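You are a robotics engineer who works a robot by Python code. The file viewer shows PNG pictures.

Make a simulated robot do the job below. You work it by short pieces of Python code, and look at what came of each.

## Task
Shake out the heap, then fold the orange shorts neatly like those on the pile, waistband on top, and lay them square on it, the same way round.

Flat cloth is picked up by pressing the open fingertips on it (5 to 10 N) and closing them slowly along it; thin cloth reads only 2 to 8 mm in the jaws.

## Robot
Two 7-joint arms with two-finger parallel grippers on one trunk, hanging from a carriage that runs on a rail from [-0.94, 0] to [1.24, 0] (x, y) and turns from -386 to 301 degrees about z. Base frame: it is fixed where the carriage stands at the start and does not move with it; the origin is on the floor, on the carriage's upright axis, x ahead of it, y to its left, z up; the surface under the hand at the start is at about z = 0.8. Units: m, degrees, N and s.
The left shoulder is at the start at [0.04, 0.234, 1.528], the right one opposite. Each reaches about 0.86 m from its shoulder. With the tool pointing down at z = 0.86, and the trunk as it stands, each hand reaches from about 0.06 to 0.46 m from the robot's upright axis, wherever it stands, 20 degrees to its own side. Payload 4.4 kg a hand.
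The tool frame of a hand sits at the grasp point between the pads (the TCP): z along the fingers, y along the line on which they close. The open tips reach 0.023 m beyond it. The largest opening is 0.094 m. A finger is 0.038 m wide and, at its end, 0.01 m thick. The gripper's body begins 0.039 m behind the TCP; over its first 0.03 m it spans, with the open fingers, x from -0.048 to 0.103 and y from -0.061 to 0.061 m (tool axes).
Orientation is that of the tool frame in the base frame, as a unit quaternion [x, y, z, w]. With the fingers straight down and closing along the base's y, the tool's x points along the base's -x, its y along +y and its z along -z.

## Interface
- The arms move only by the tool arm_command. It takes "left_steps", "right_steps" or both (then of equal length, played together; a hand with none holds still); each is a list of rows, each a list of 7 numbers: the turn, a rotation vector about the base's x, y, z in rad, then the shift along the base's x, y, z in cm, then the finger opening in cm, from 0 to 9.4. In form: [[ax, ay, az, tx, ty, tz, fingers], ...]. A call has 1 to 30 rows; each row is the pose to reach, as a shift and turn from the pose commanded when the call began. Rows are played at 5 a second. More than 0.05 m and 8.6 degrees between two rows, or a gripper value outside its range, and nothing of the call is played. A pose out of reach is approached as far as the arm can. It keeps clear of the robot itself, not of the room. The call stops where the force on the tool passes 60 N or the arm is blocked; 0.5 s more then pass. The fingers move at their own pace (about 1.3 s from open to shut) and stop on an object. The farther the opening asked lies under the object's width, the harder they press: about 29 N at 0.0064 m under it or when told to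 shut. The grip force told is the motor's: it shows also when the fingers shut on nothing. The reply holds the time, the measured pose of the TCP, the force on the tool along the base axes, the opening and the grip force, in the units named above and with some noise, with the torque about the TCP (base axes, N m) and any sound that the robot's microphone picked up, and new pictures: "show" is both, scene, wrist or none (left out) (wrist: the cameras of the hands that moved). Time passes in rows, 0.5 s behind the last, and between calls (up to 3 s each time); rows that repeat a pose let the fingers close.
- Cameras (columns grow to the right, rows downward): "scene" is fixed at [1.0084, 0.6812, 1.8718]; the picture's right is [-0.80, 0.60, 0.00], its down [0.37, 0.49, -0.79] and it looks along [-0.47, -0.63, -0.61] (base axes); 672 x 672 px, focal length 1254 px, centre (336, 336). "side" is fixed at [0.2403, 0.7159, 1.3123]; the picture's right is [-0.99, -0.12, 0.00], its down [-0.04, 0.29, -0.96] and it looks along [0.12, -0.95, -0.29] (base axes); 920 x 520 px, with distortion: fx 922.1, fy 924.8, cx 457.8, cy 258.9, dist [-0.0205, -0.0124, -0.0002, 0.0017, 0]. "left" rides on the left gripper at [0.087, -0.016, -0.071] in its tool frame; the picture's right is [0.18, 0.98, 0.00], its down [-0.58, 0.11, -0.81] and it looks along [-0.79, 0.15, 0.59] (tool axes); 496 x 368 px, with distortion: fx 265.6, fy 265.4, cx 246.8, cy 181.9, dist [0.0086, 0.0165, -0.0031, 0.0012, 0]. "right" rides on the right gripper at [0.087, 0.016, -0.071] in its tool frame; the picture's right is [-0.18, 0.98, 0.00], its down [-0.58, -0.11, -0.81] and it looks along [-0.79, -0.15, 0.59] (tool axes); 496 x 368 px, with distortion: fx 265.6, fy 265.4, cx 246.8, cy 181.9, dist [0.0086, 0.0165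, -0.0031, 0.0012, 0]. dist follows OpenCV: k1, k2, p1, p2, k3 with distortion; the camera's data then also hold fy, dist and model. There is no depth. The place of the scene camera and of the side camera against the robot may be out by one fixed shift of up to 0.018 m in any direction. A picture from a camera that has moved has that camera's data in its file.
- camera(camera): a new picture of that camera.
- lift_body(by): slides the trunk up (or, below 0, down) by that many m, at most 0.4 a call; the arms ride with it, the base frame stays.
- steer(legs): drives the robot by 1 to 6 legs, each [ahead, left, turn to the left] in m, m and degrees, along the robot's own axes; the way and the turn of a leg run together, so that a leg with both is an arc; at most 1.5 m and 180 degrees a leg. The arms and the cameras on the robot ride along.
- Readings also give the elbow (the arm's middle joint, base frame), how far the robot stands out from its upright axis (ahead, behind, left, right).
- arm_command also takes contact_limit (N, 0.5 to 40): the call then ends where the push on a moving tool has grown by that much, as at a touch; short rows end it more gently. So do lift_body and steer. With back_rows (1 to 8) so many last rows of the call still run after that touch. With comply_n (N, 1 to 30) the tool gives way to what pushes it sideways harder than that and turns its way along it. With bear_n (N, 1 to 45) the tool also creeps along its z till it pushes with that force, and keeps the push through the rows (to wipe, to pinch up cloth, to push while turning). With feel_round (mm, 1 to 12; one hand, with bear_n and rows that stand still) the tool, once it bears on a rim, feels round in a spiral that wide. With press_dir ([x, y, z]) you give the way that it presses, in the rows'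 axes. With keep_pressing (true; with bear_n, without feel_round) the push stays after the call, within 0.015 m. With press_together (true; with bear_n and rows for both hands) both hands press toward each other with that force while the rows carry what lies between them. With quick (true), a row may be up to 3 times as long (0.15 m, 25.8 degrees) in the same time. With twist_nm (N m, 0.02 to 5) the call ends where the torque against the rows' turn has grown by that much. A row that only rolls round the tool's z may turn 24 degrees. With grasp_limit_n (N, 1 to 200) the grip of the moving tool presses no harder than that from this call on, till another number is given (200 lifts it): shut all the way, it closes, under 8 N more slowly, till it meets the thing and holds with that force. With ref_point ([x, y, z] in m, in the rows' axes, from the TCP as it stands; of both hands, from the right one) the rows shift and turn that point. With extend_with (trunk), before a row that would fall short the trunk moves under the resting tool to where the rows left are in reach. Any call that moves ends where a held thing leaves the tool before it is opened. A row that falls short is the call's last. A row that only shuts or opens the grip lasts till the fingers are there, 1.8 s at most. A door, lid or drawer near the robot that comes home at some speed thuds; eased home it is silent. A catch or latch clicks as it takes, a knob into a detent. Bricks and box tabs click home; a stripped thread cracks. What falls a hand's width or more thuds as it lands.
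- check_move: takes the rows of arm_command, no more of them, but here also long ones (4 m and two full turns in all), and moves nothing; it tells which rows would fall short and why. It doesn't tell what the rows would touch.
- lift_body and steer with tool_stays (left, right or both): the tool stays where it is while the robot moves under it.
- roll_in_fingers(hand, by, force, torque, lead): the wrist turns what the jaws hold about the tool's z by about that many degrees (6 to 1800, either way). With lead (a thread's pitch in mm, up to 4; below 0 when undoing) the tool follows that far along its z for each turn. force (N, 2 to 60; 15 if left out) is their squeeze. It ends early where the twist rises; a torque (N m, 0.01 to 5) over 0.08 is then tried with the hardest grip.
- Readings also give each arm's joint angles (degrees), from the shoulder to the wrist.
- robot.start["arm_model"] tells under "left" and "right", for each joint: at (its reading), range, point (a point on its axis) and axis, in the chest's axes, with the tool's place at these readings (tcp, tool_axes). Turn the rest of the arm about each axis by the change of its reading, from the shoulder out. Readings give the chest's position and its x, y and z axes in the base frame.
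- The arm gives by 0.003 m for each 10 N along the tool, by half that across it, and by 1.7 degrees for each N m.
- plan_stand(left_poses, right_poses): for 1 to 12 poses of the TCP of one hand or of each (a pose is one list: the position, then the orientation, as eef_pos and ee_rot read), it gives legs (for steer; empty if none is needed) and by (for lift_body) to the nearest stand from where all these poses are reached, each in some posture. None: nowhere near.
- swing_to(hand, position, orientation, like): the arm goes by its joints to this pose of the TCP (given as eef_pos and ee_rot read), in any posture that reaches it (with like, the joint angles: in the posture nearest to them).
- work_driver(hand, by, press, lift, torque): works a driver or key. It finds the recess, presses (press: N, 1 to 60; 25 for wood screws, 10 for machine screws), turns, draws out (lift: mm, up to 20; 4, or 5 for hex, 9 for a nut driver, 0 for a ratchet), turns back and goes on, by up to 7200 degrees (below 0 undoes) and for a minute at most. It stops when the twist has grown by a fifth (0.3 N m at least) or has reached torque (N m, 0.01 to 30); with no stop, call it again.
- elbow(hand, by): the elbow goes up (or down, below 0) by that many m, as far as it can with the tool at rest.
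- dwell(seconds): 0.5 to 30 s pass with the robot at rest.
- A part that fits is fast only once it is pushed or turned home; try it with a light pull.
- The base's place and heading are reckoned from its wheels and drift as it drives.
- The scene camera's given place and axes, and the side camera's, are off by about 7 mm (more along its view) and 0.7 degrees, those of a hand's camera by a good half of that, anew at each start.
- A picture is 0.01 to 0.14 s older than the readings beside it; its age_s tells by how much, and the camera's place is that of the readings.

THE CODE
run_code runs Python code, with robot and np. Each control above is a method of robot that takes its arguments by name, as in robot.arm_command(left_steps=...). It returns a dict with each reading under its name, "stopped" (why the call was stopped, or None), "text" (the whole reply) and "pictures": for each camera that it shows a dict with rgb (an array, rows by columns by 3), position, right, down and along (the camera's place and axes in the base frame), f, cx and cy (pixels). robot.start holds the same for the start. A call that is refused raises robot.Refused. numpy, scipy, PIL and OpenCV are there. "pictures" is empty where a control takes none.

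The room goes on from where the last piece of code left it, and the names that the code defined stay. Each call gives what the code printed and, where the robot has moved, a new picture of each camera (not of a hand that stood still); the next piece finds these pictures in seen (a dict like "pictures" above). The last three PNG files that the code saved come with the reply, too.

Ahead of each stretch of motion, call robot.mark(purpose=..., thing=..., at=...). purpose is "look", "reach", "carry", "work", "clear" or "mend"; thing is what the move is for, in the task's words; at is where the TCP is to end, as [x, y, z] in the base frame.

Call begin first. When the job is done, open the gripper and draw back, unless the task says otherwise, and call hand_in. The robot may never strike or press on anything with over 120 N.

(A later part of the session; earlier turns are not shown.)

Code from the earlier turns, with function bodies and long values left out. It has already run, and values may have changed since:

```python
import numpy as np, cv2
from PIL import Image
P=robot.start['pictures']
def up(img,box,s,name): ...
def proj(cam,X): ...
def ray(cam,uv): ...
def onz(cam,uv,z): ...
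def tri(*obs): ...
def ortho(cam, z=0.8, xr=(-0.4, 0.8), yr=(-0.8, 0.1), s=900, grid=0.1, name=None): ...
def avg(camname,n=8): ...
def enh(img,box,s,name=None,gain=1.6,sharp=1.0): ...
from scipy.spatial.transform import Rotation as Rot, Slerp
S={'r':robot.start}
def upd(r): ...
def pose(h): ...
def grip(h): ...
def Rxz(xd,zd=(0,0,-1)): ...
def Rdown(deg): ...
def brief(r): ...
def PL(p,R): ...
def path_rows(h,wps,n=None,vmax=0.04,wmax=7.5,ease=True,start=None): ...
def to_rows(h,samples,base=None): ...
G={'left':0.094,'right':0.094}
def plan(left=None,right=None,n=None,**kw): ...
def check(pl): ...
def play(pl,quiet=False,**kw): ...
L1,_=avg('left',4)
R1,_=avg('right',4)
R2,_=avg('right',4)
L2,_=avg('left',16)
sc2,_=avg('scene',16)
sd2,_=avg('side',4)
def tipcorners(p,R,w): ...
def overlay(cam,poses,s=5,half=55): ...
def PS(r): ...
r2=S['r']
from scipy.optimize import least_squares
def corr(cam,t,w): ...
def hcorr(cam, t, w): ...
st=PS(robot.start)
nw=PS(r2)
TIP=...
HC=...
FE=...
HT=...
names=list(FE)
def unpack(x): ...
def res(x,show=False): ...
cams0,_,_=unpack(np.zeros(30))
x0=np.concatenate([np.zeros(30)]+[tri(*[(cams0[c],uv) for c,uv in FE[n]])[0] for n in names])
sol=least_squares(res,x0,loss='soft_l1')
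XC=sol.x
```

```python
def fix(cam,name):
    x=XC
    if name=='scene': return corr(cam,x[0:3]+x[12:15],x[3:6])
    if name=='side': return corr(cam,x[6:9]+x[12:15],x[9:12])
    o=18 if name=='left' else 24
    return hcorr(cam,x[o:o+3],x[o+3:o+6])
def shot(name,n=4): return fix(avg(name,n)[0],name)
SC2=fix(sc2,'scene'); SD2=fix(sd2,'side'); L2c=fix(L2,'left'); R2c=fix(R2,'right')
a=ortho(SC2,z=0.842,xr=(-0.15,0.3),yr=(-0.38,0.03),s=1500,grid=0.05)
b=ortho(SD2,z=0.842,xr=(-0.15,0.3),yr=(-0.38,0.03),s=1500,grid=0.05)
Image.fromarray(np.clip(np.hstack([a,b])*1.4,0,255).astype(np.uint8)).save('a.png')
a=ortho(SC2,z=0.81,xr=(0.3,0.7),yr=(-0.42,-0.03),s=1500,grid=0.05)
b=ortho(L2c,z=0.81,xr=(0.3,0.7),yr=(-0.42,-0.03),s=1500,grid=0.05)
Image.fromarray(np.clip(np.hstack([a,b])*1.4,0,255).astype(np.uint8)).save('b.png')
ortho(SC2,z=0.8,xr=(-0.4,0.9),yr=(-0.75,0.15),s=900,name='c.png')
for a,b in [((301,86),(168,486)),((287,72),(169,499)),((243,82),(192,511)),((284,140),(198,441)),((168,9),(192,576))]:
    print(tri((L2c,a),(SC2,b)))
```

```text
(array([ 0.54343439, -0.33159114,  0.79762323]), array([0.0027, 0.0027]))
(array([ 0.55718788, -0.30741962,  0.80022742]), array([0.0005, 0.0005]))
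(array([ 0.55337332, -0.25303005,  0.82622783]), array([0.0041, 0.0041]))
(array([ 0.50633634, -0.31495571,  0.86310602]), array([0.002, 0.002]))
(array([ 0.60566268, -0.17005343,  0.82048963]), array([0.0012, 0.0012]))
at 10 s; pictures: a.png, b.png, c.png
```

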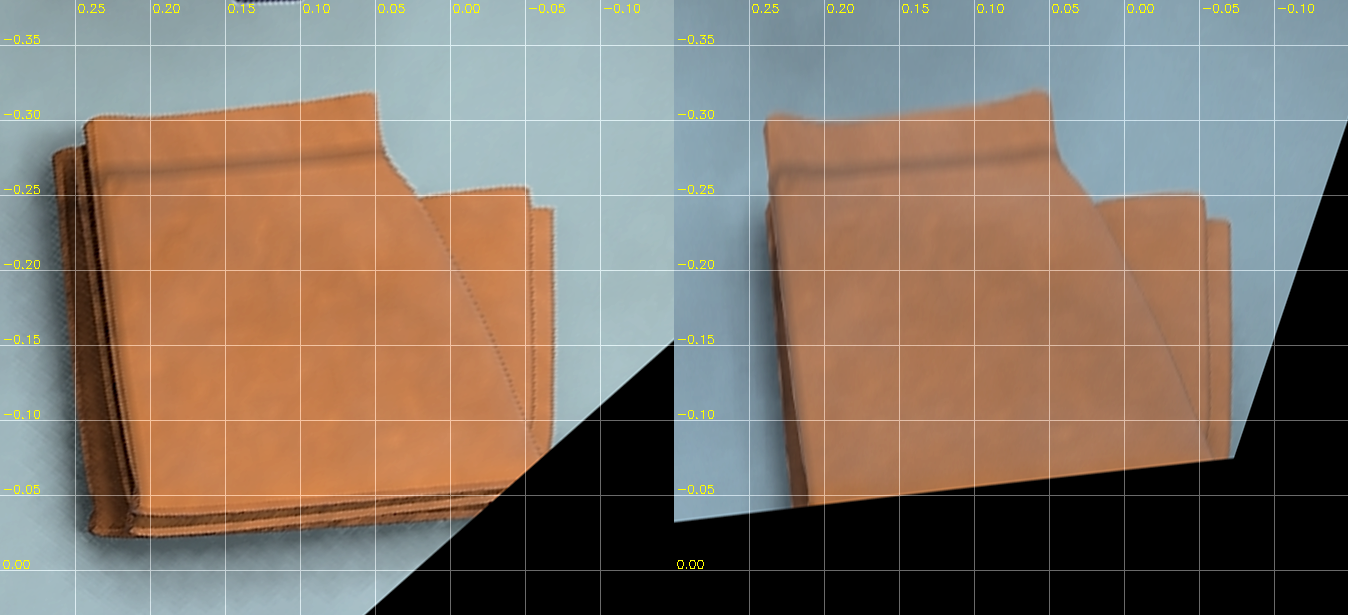

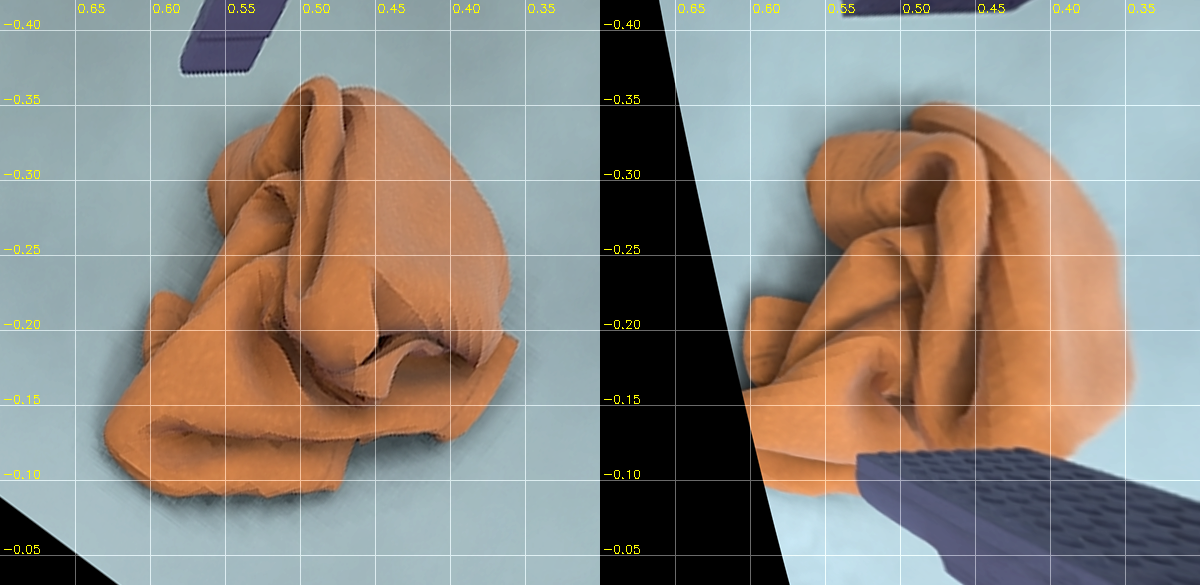

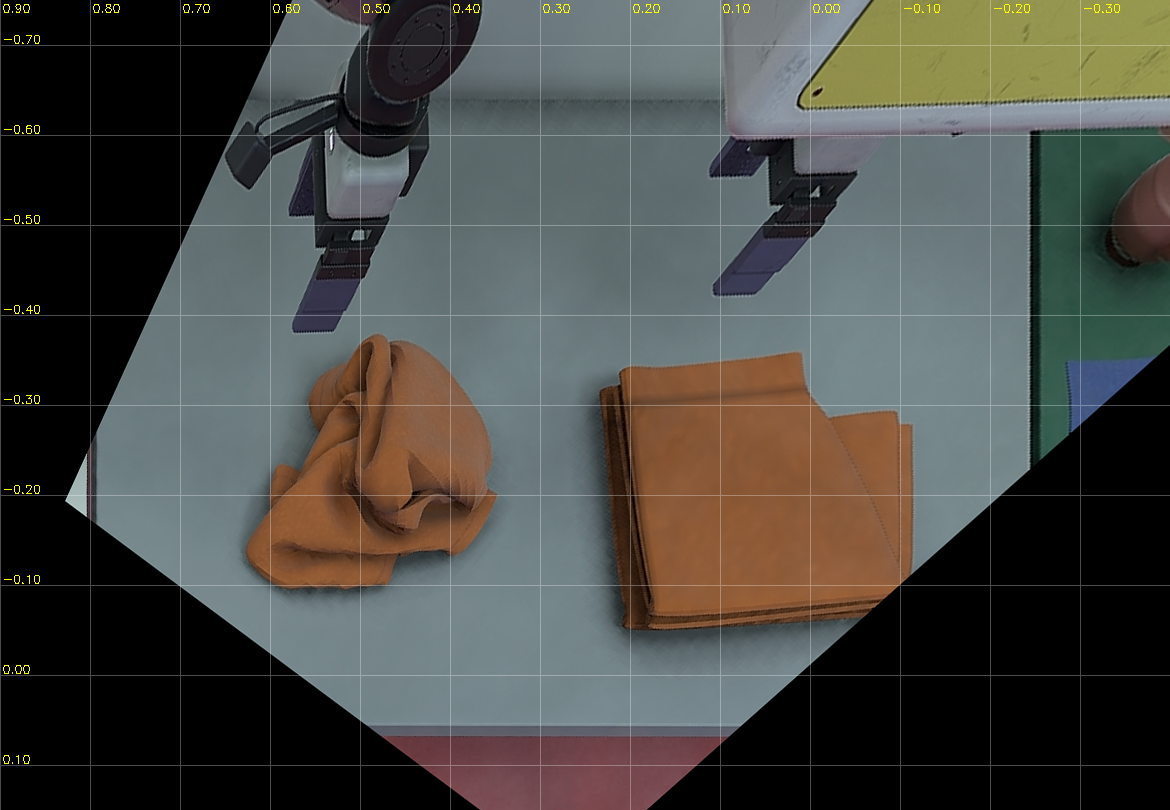

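```python
def tilt(R,axis,deg): return Rot.from_rotvec(np.radians(deg)*np.array(axis,float)/np.linalg.norm(axis))*R
def chk(left=None,right=None):
    kw={}
    for h,w in (('left',left),('right',right)):
        if w is not None: kw[h+'_steps']=to_rows(h,[(np.array(p,float),R,g) for p,R,g in w])
    r=robot.check_move(**kw); print(r['text']); return r
Lw=[((0.545,-0.307,0.92),Rdown(0),0.06),((0.541,-0.307,0.823),Rdown(0),0.06),((0.56,-0.35,0.85),tilt(Rdown(0),(1,0,0),20),0.0),((0.56,-0.35,0.85),tilt(Rdown(0),(1,0,0),20),0.0),((0.56,-0.35,0.85),tilt(Rdown(0),(1,0,0),20),0.0),
    ((0.62,-0.40,1.0),Rdown(30),0),((0.69,-0.38,1.2),Rdown(70),0),((0.70,-0.38,1.38),Rdown(90),0),((0.70,-0.5,1.34),Rdown(90),0),((0.70,-0.2,1.0),Rdown(90),0),((0.70,0.0,0.83),Rdown(90),0)]
Rw=[((0.286,-0.245,1.05),Rdown(180),0.09),((0.286,-0.245,1.05),Rdown(180),0.09),((0.45,-0.2,1.0),Rdown(130),0.05),((0.595,-0.2,0.92),Rdown(90),0.05),((0.592,-0.205,0.823),Rdown(90),0.05),
    ((0.5,-0.22,1.0),Rdown(150),0),((0.38,-0.33,1.2),Rdown(230),0),((0.34,-0.38,1.38),Rdown(270),0),((0.34,-0.5,1.34),Rdown(270),0),((0.34,-0.2,1.0),Rdown(270),0),((0.34,0.0,0.83),Rdown(270),0)]
chk(Lw,Rw)
print(robot.plan_stand(left_poses=[PL(p,R) for p,R,g in Lw],right_poses=[PL(p,R) for p,R,g in Rw])['text'])
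```

```text
right hand would fall short: row 5 (row 5: the arm would meet the robot's body; short by 0.037 m and 0.0 degrees; another posture of the arm reaches the last pose; with extend_with the robot looks for a place from which the rows are in reach)
legs: [[0.0025, 0.0749, 0.0], [0.0, 0.0, -15.0]]
by: -0.1
at 10 s; pictures: scene, side
```

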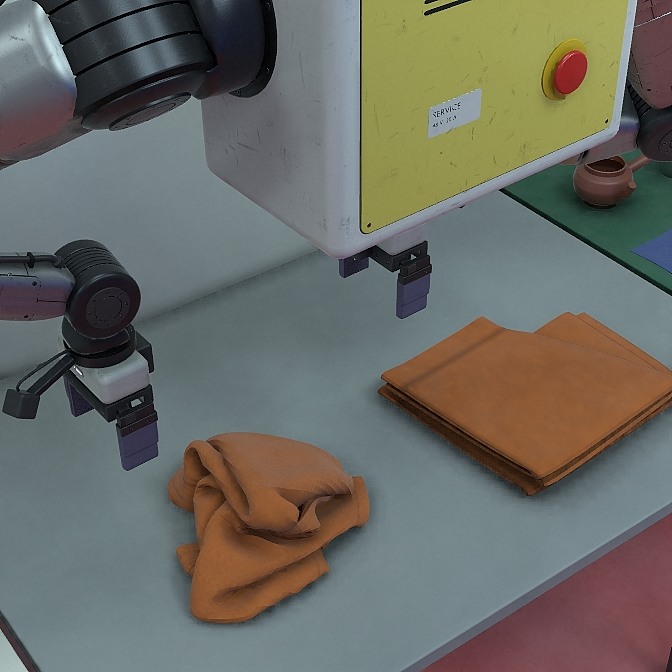

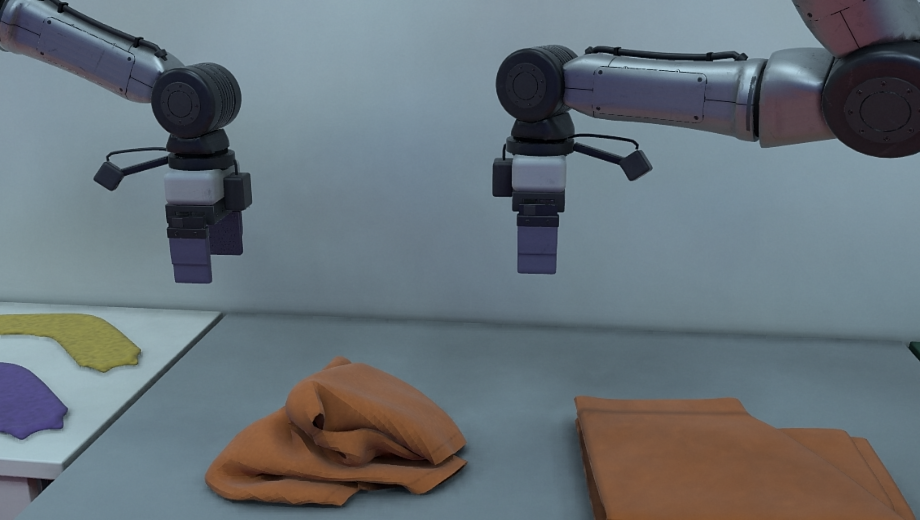

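```python
def shifted(W,dx,dz=0): return [(np.array(p)-[dx,0,dz],R,g) for p,R,g in W]
for dx,dz in [(0.06,0),(0.09,0),(0.12,0),(0.09,-0.05)]:
    print(dx,dz); chk(shifted(Lw,dx,dz),shifted(Rw,dx,dz))
```

```text
0.06 0
every row is in reach
0.09 0
every row is in reach
0.12 0
every row is in reach
0.09 -0.05
every row is in reach
at 10 s; pictures: scene, side
```

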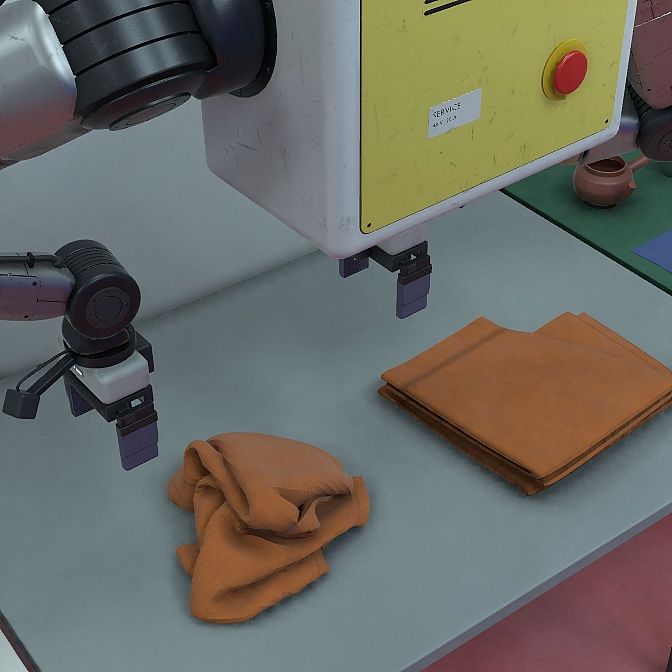

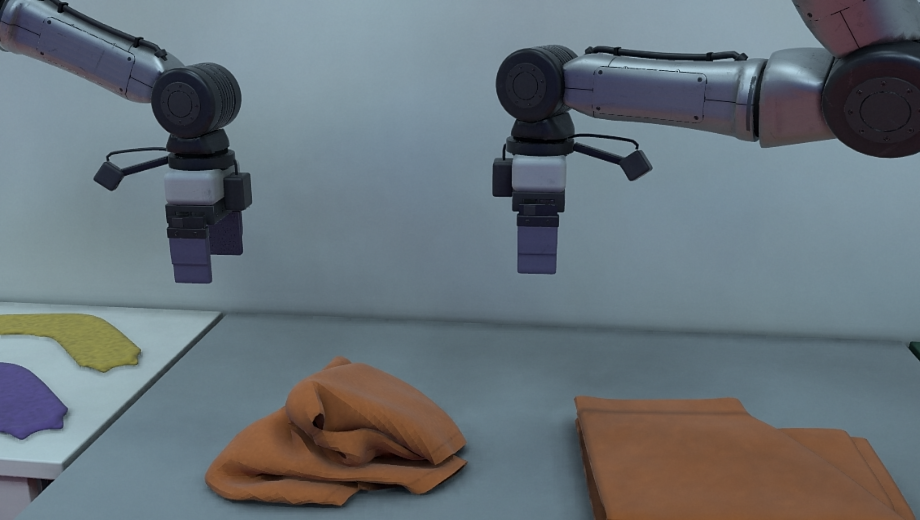

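```python
robot.mark(purpose='reach',thing='waistband corner of the orange shorts',at=[0.541,-0.307,0.823])
r=upd(robot.steer(legs=[[0.0027,0.08,0]])); print(r['text'])
L3=shot('left',12)
enh(L3['rgb'],(140,30,340,190),6,'b.png',gain=1.5,sharp=1.2)
print(proj(L3,[0.5977,-0.2218,0.8107]))
```

```text
time: 11.3
left_eef_pos: [0.7247, -0.233, 1.0303]
left_ee_rot: [1.0, 0.017, 0.0, 0.003]
left_force: [-0.5, -2.2, 0.1]
left_moment: [0.26, 0.01, -0.15]
left_grip_width: 0.0938
left_grip_force: 0.1
left_joint angles: [51.6, 45.4, -115.6, 122.8, 33.6, -67.6, 6.4]
left_elbow: [1.016, -0.237, 1.341]
right_eef_pos: [0.3647, -0.2454, 1.0502]
right_ee_rot: [-0.015, 1.0, 0.001, -0.001]
right_force: [0.5, 0.1, 0.0]
right_moment: [0.18, -0.06, -0.08]
right_grip_width: 0.0938
right_grip_force: 0.0
right_joint angles: [7.3, 41.4, -59.7, 125.4, 26.2, -91.4, -24.1]
right_elbow: [0.069, -0.109, 1.233]
trunk travel left (down, up): [-0.664, 0.106]
robot x, y, heading: [0.5263, 0.0031, -88.3]
stands out: [0.33, 0.09, 0.56, 0.54]
chest position: [0.5269, 0.0003, 1.5273]
chest axes: [[0.0333, -0.9994, 0.0], [0.9994, 0.0333, -0.0002], [0.0002, 0.0, 1.0]]
(array([213.03124557,  90.08679071]), np.float64(0.3356285961116663))
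at 11 s; pictures: scene, right, left, side, b.png
```

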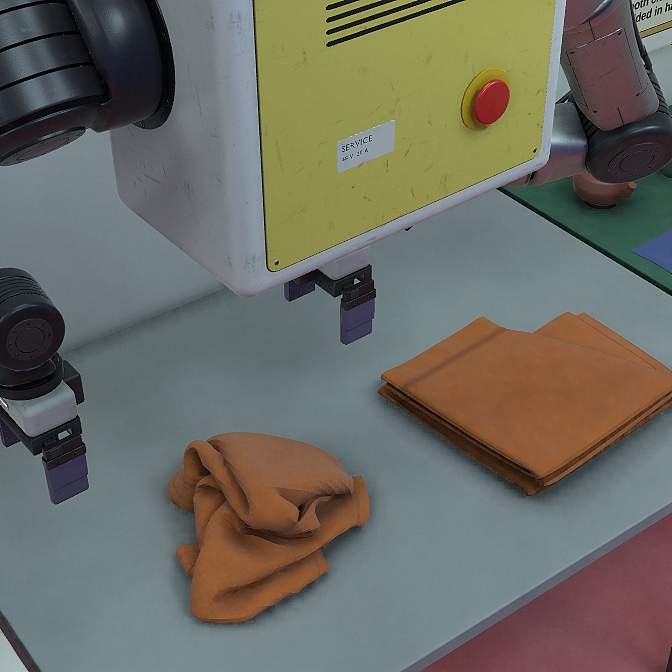

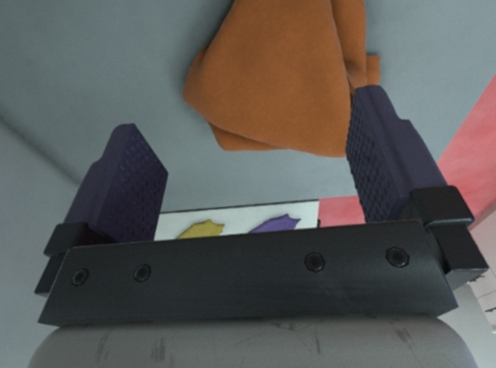

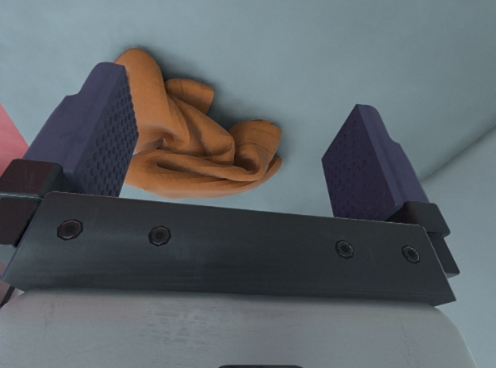

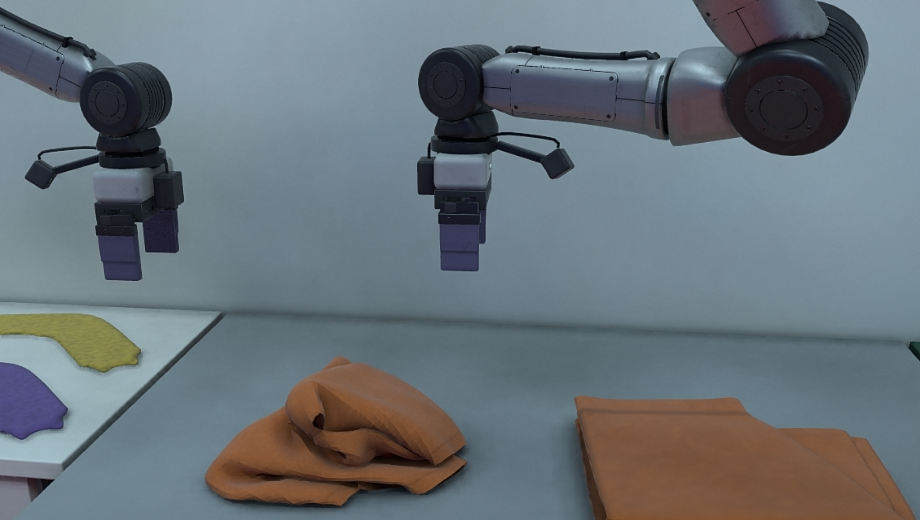

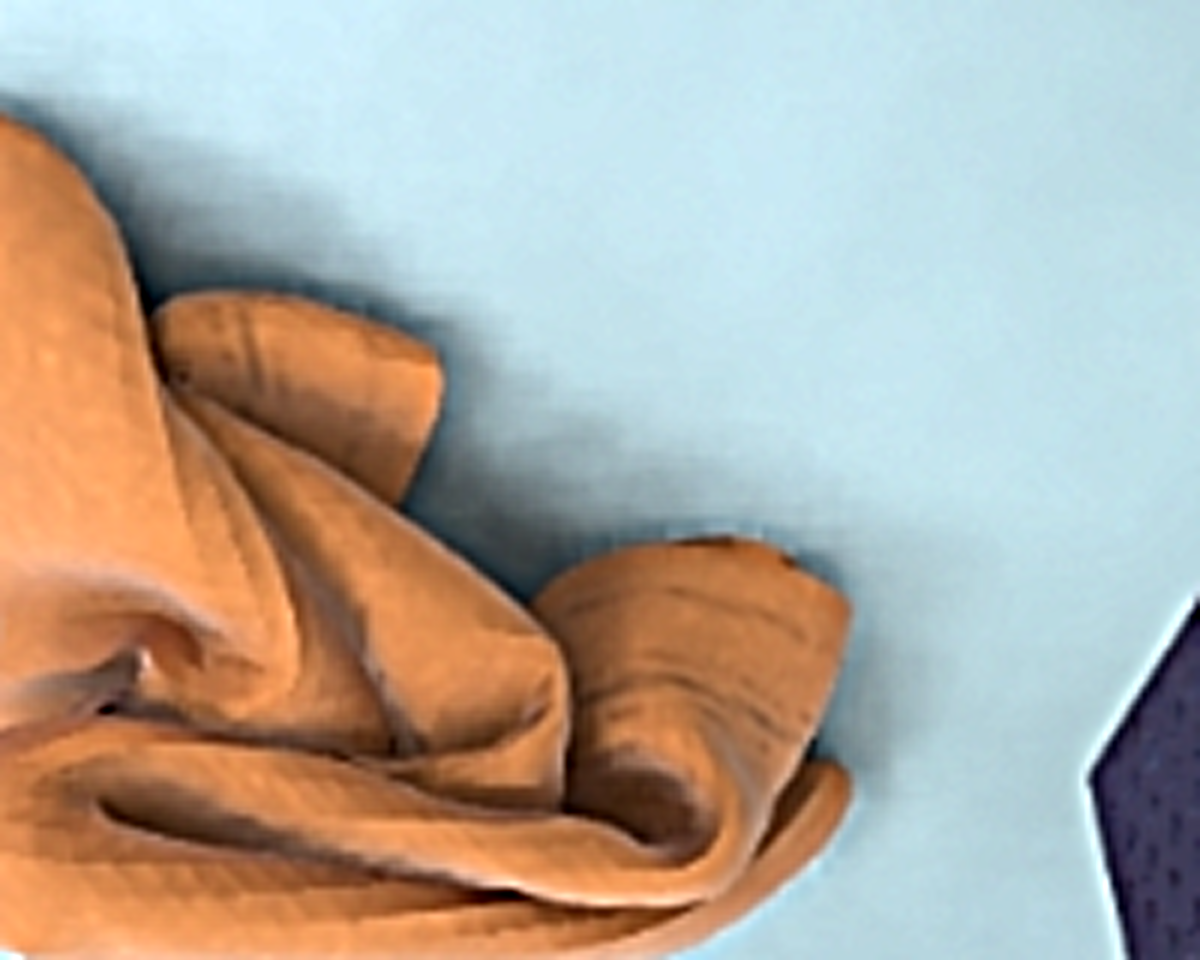

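```python
pl=plan(left=[((0.585,-0.30,0.905),Rdown(0),0.066)])
r=play(pl)
L4=shot('left',12)
enh(L4['rgb'],(60,0,380,200),4,'b.png',gain=1.4,sharp=1.0)
```

```text
time: 13.5
left_eef_pos: [0.5851, -0.2997, 0.9051]
left_ee_rot: [1.0, -0.001, 0.002, 0.001]
left_force: [1.1, -3.5, -0.4]
left_moment: [0.52, 0.03, -0.11]
left_grip_width: 0.0649
left_grip_force: 0.1
left_joint angles: [44.2, 16.7, -112.1, 84.5, 41.4, -59.0, -0.5]
left_elbow: [0.851, -0.276, 1.255]
right_eef_pos: [0.3654, -0.2453, 1.0501]
right_ee_rot: [-0.015, 1.0, 0.001, 0.0]
right_force: [1.0, -0.6, -0.3]
right_moment: [0.18, 0.05, 0.04]
right_grip_width: 0.0938
right_grip_force: 0.1
right_joint angles: [7.3, 41.4, -59.7, 125.5, 26.2, -91.4, -24.1]
right_elbow: [0.069, -0.109, 1.232]
left joints allow a turn about the tool's z of: [190.0, -240.0]
trunk travel left (down, up): [-0.664, 0.106]
robot x, y, heading: [0.5267, 0.0031, -88.3]
stands out: [0.37, 0.09, 0.39, 0.54]
chest position: [0.5274, 0.0003, 1.5268]
chest axes: [[0.0333, -0.9994, -0.0001], [0.9994, 0.0333, 0.0], [0.0, -0.0001, 1.0]]
at 14 s; pictures: scene, left, side, b.png
```

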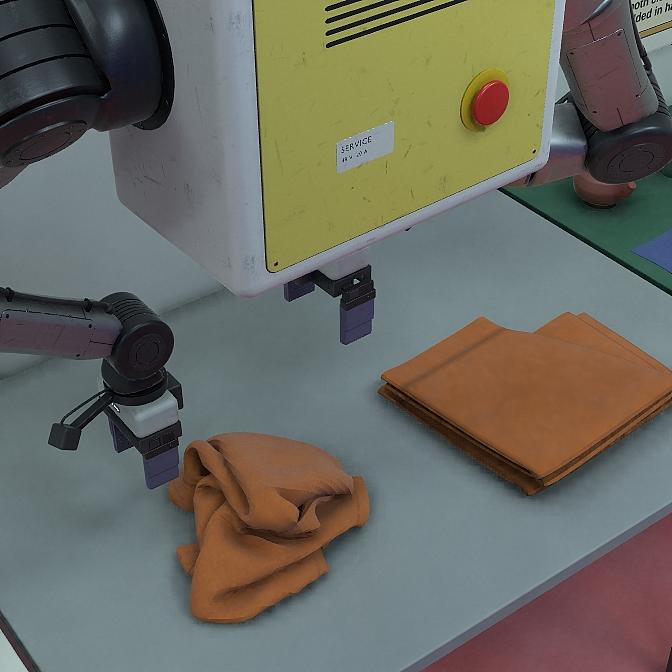

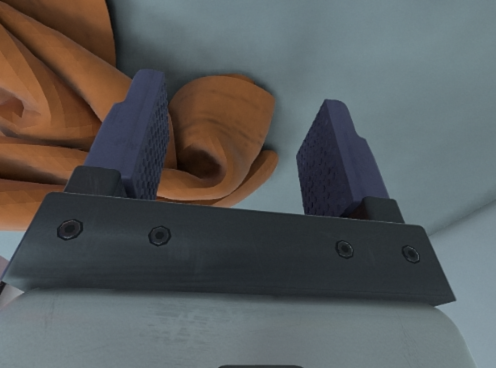

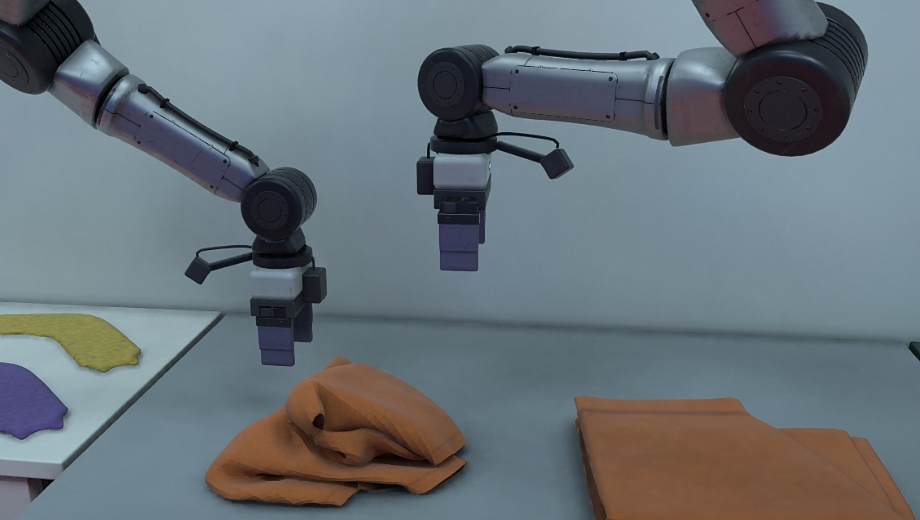

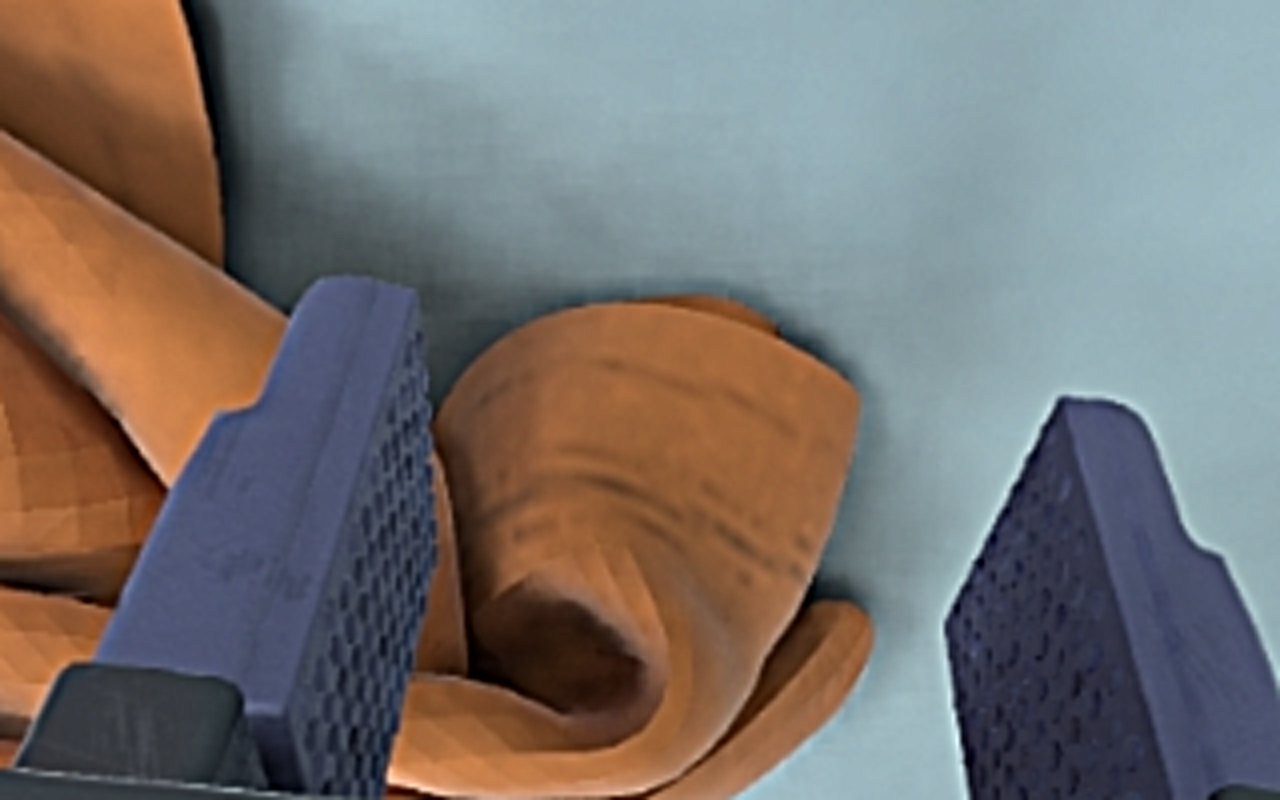

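```python
def z4(x,y): return (60+x/4-0.4,y/4-0.4)
def z3(x,y): return (140+x/6-0.4,30+y/6-0.4)
def z2(x,y): return (140+x/7-0.4,y/7-0.4)
for n,a,b,c in [('corner',(860,398),(851,603),(1132,603)),('peek',(700,295),(722,536),(965,491)),('line mid',(580,476),(640,676),(870,668)),('line end',(755,552),(775,728),(1055,790)),('thin line',(610,362),(650,587),(890,558)),('roll end',(860,610),(835,765),(1090,852))]:
    print(n,tri((L4,z4(*a)),(L3,z3(*b)),(L2c,z2(*c))))
print('E',tri((L3,z3(440,360)),(L2c,z2(577,175)),(SC2,(176,550))))
print('E line',tri((L3,z3(240,312)),(L2c,z2(295,85))))
print('ridge',tri((L3,z3(552,645)),(L2c,z2(735,635))))
a=ortho(L4,z=0.812,xr=(0.45,0.65),yr=(-0.38,-0.18),s=3000,grid=0.02)
b=ortho(L2c,z=0.812,xr=(0.45,0.65),yr=(-0.38,-0.18),s=3000,grid=0.02)
Image.fromarray(np.clip(np.hstack([a,b])*1.4,0,255).astype(np.uint8)).save('a.png')
```

```text
corner (array([ 0.53995611, -0.33337954,  0.79713195]), array([0.0007, 0.0005, 0.0005]))
peek (array([ 0.55071018, -0.29795873,  0.79055782]), array([0.0019, 0.0022, 0.0007]))
line mid (array([ 0.53988321, -0.28008696,  0.83260335]), array([0.0013, 0.0028, 0.0016]))
line end (array([ 0.52847706, -0.31566526,  0.83523395]), array([0.0021, 0.0022, 0.0042]))
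thin line (array([ 0.54513258, -0.28262987,  0.80723337]), array([0.0017, 0.0038, 0.0021]))
roll end (array([ 0.48569201, -0.34663526,  0.80254987]), array([0.0019, 0.0007, 0.0016]))
E (array([ 0.59770248, -0.22177185,  0.81047158]), array([0.0004, 0.0001, 0.0004]))
E line (array([ 0.60032898, -0.18093146,  0.81008101]), array([0.0004, 0.0004]))
ridge (array([ 0.5409628 , -0.25686072,  0.83007592]), array([0.0009, 0.0009]))
at 14 s; pictures: a.png
```

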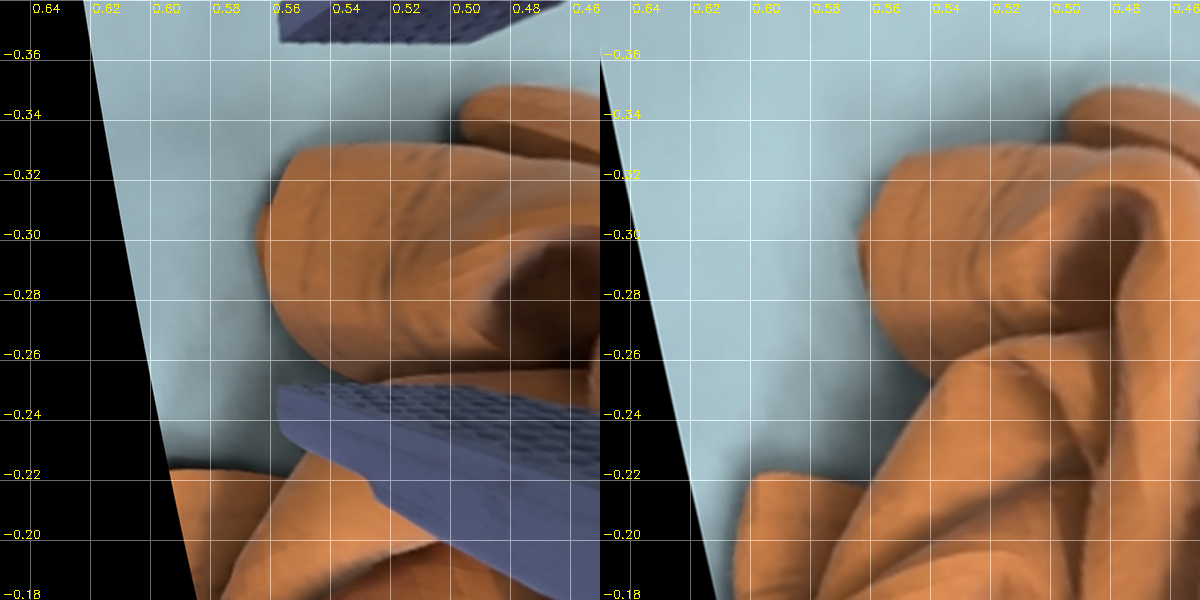

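```python
robot.mark(purpose='reach',thing='waistband corner of the orange shorts',at=[0.533,-0.309,0.823])
pl=plan(left=[((0.556,-0.309,0.865),Rdown(0),0.064),((0.533,-0.309,0.833),Rdown(0),0.064)],vmax=0.018)
r=play(pl,quiet=True); print(r['stopped'],r['left_eef_pos'],r['left_force'])
r=upd(robot.arm_command(left_steps=[[0,0,0,0,0,0,6.4]]*5,bear_n=7,keep_pressing=True)); print(r['text'])
```

```text
None [0.5337, -0.3095, 0.8334] [1.7, -1.2, 2.1]
time: 16.7
left_eef_pos: [0.5334, -0.3096, 0.8301]
left_ee_rot: [1.0, -0.001, -0.003, -0.002]
left_force: [0.9, -1.4, 4.6]
left_mean force: [1.29, -1.19, 3.46]
left_still pressing with: 7
left_moment: [0.3, 0.02, 0.01]
left_grip_width: 0.0649
left_grip_force: 0.0
left_joint angles: [36.6, 3.1, -110.7, 57.3, 45.6, -49.6, -10.4]
left_elbow: [0.761, -0.247, 1.219]
right_eef_pos: [0.3653, -0.2455, 1.0501]
right_ee_rot: [-0.015, 1.0, 0.001, 0.0]
right_force: [1.1, -1.3, -0.5]
right_mean force: [1.08, -1.32, -0.52]
right_moment: [0.42, 0.03, -0.05]
right_grip_width: 0.0938
right_grip_force: 0.0
right_joint angles: [7.3, 41.4, -59.7, 125.5, 26.2, -91.4, -24.1]
right_elbow: [0.069, -0.109, 1.232]
left joints allow a turn about the tool's z of: [180.0, -230.0]
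trunk travel left (down, up): [-0.664, 0.106]
robot x, y, heading: [0.5267, 0.0031, -88.3]
stands out: [0.36, 0.09, 0.31, 0.54]
chest position: [0.5274, 0.0002, 1.5268]
chest axes: [[0.0333, -0.9994, 0.0001], [0.9994, 0.0333, 0.0], [0.0, 0.0001, 1.0]]
at 17 s; pictures: scene, left, side
```

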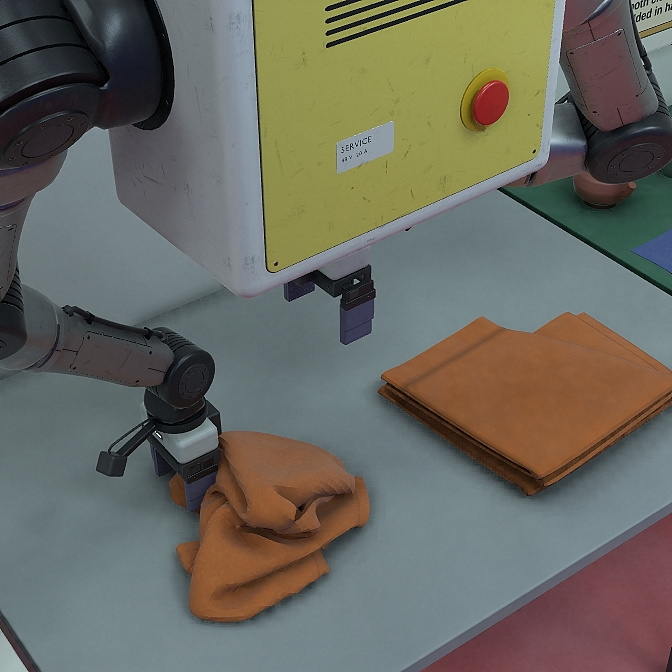

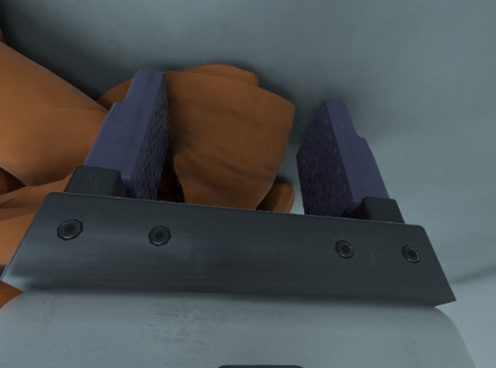

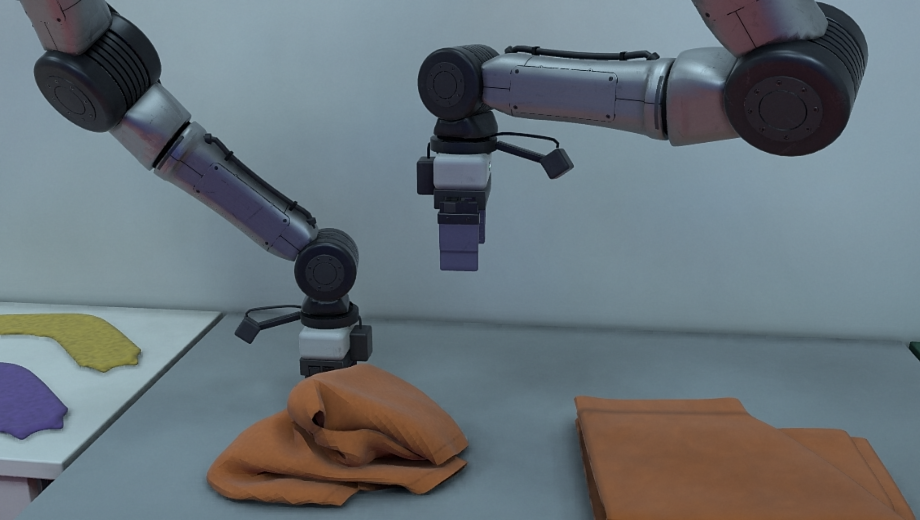

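```python
rows=[[0,0,0,0,0,0,6.4]]*3+[[0,0,0,0,0,0,float(g)] for g in np.linspace(5.8,0,11)]+[[0,0,0,0,0,0,0]]
r=upd(robot.arm_command(left_steps=rows,bear_n=7)); G['left']=0; print(r['text'])
```

```text
time: 22.7
left_eef_pos: [0.5331, -0.3091, 0.8286]
left_ee_rot: [1.0, 0.001, -0.003, -0.003]
left_force: [1.3, 0.6, 6.8]
left_mean force: [1.16, 0.34, 6.59]
left_moment: [0.14, 0.14, -0.1]
left_grip_width: 0.0078
left_grip_force: 17.9
left_joint angles: [36.3, 2.9, -110.4, 56.8, 45.5, -49.5, -10.6]
left_elbow: [0.76, -0.246, 1.218]
right_eef_pos: [0.3654, -0.2454, 1.0502]
right_ee_rot: [-0.015, 1.0, 0.001, 0.0]
right_force: [1.1, -1.4, -0.4]
right_mean force: [1.09, -1.35, -0.47]
right_moment: [0.37, 0.16, -0.08]
right_grip_width: 0.0938
right_grip_force: 0.1
right_joint angles: [7.3, 41.4, -59.7, 125.5, 26.2, -91.4, -24.1]
right_elbow: [0.069, -0.109, 1.232]
left joints allow a turn about the tool's z of: [170.0, -230.0]
trunk travel left (down, up): [-0.664, 0.106]
robot x, y, heading: [0.5267, 0.0031, -88.3]
stands out: [0.36, 0.09, 0.31, 0.54]
chest position: [0.5275, 0.0003, 1.5268]
chest axes: [[0.0333, -0.9994, 0.0], [0.9994, 0.0333, 0.0], [0.0, 0.0, 1.0]]
at 23 s; pictures: scene, left, side
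```

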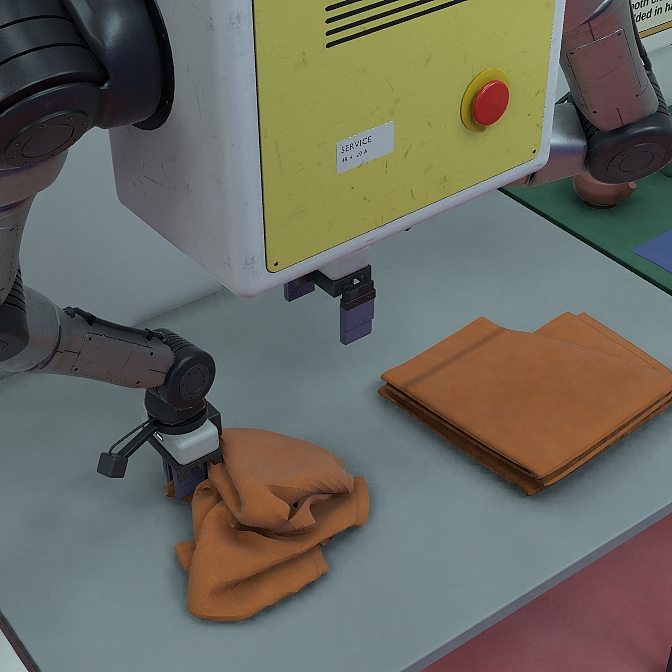

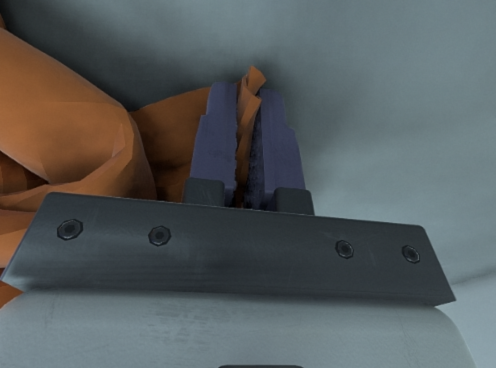

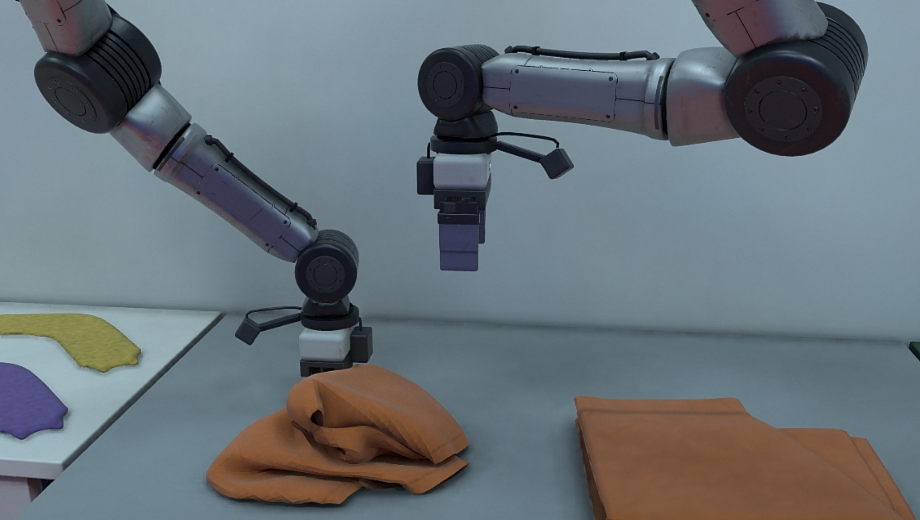

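```python
robot.mark(purpose='reach',thing='other waistband corner of the orange shorts',at=[0.592,-0.205,0.825])
RL=tilt(Rdown(0),(1,0,0),20)
pl=plan(left=[((0.536,-0.32,0.842),tilt(Rdown(0),(1,0,0),8),0),((0.545,-0.35,0.852),RL,0)],
        right=[((0.49,-0.19,1.02),Rdown(135),0.07),((0.61,-0.195,0.915),Rdown(90),0.052)])
print(len(pl['left'])); rr=check(pl)
if 'every row' in rr['text']:
    r=play(pl)
    SC=shot('scene',8); RC=shot('right',8)
    enh(SC['rgb'],(130,440,300,640),5,'a.png',gain=1.5)
    enh(RC['rgb'],(90,0,400,220),4,'b.png',gain=1.4)
```

```text
16
every row is in reach
time: 26.8
left_eef_pos: [0.5453, -0.3498, 0.8498]
left_ee_rot: [0.985, -0.001, 0.002, -0.171]
left_force: [-0.4, -0.1, 1.3]
left_moment: [-0.01, 0.09, -0.24]
left_grip_width: 0.0075
left_grip_force: 17.3
left_joint angles: [38.4, -1.6, -100.6, 40.0, 73.8, -61.0, -42.8]
left_elbow: [0.729, -0.261, 1.231]
right_eef_pos: [0.6102, -0.1947, 0.9155]
right_ee_rot: [0.708, 0.706, 0.0, -0.002]
right_force: [0.3, -0.6, -0.2]
right_moment: [0.12, -0.01, 0.15]
right_grip_width: 0.053
right_grip_force: 0.0
right_joint angles: [-9.6, -6.5, -48.6, 82.3, -11.6, -81.2, 51.7]
right_elbow: [0.359, -0.004, 1.159]
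left joints allow a turn about the tool's z of: [130.0, -220.0]
right joints allow a turn about the tool's z of: [20.0, -300.0]
trunk travel left (down, up): [-0.664, 0.106]
robot x, y, heading: [0.5267, 0.0031, -88.3]
stands out: [0.47, 0.09, 0.29, 0.3]
chest position: [0.5274, 0.0003, 1.5268]
chest axes: [[0.0333, -0.9994, -0.0001], [0.9994, 0.0333, -0.0001], [0.0001, -0.0001, 1.0]]
at 27 s; pictures: scene, right, left, side, a.png, b.png
```

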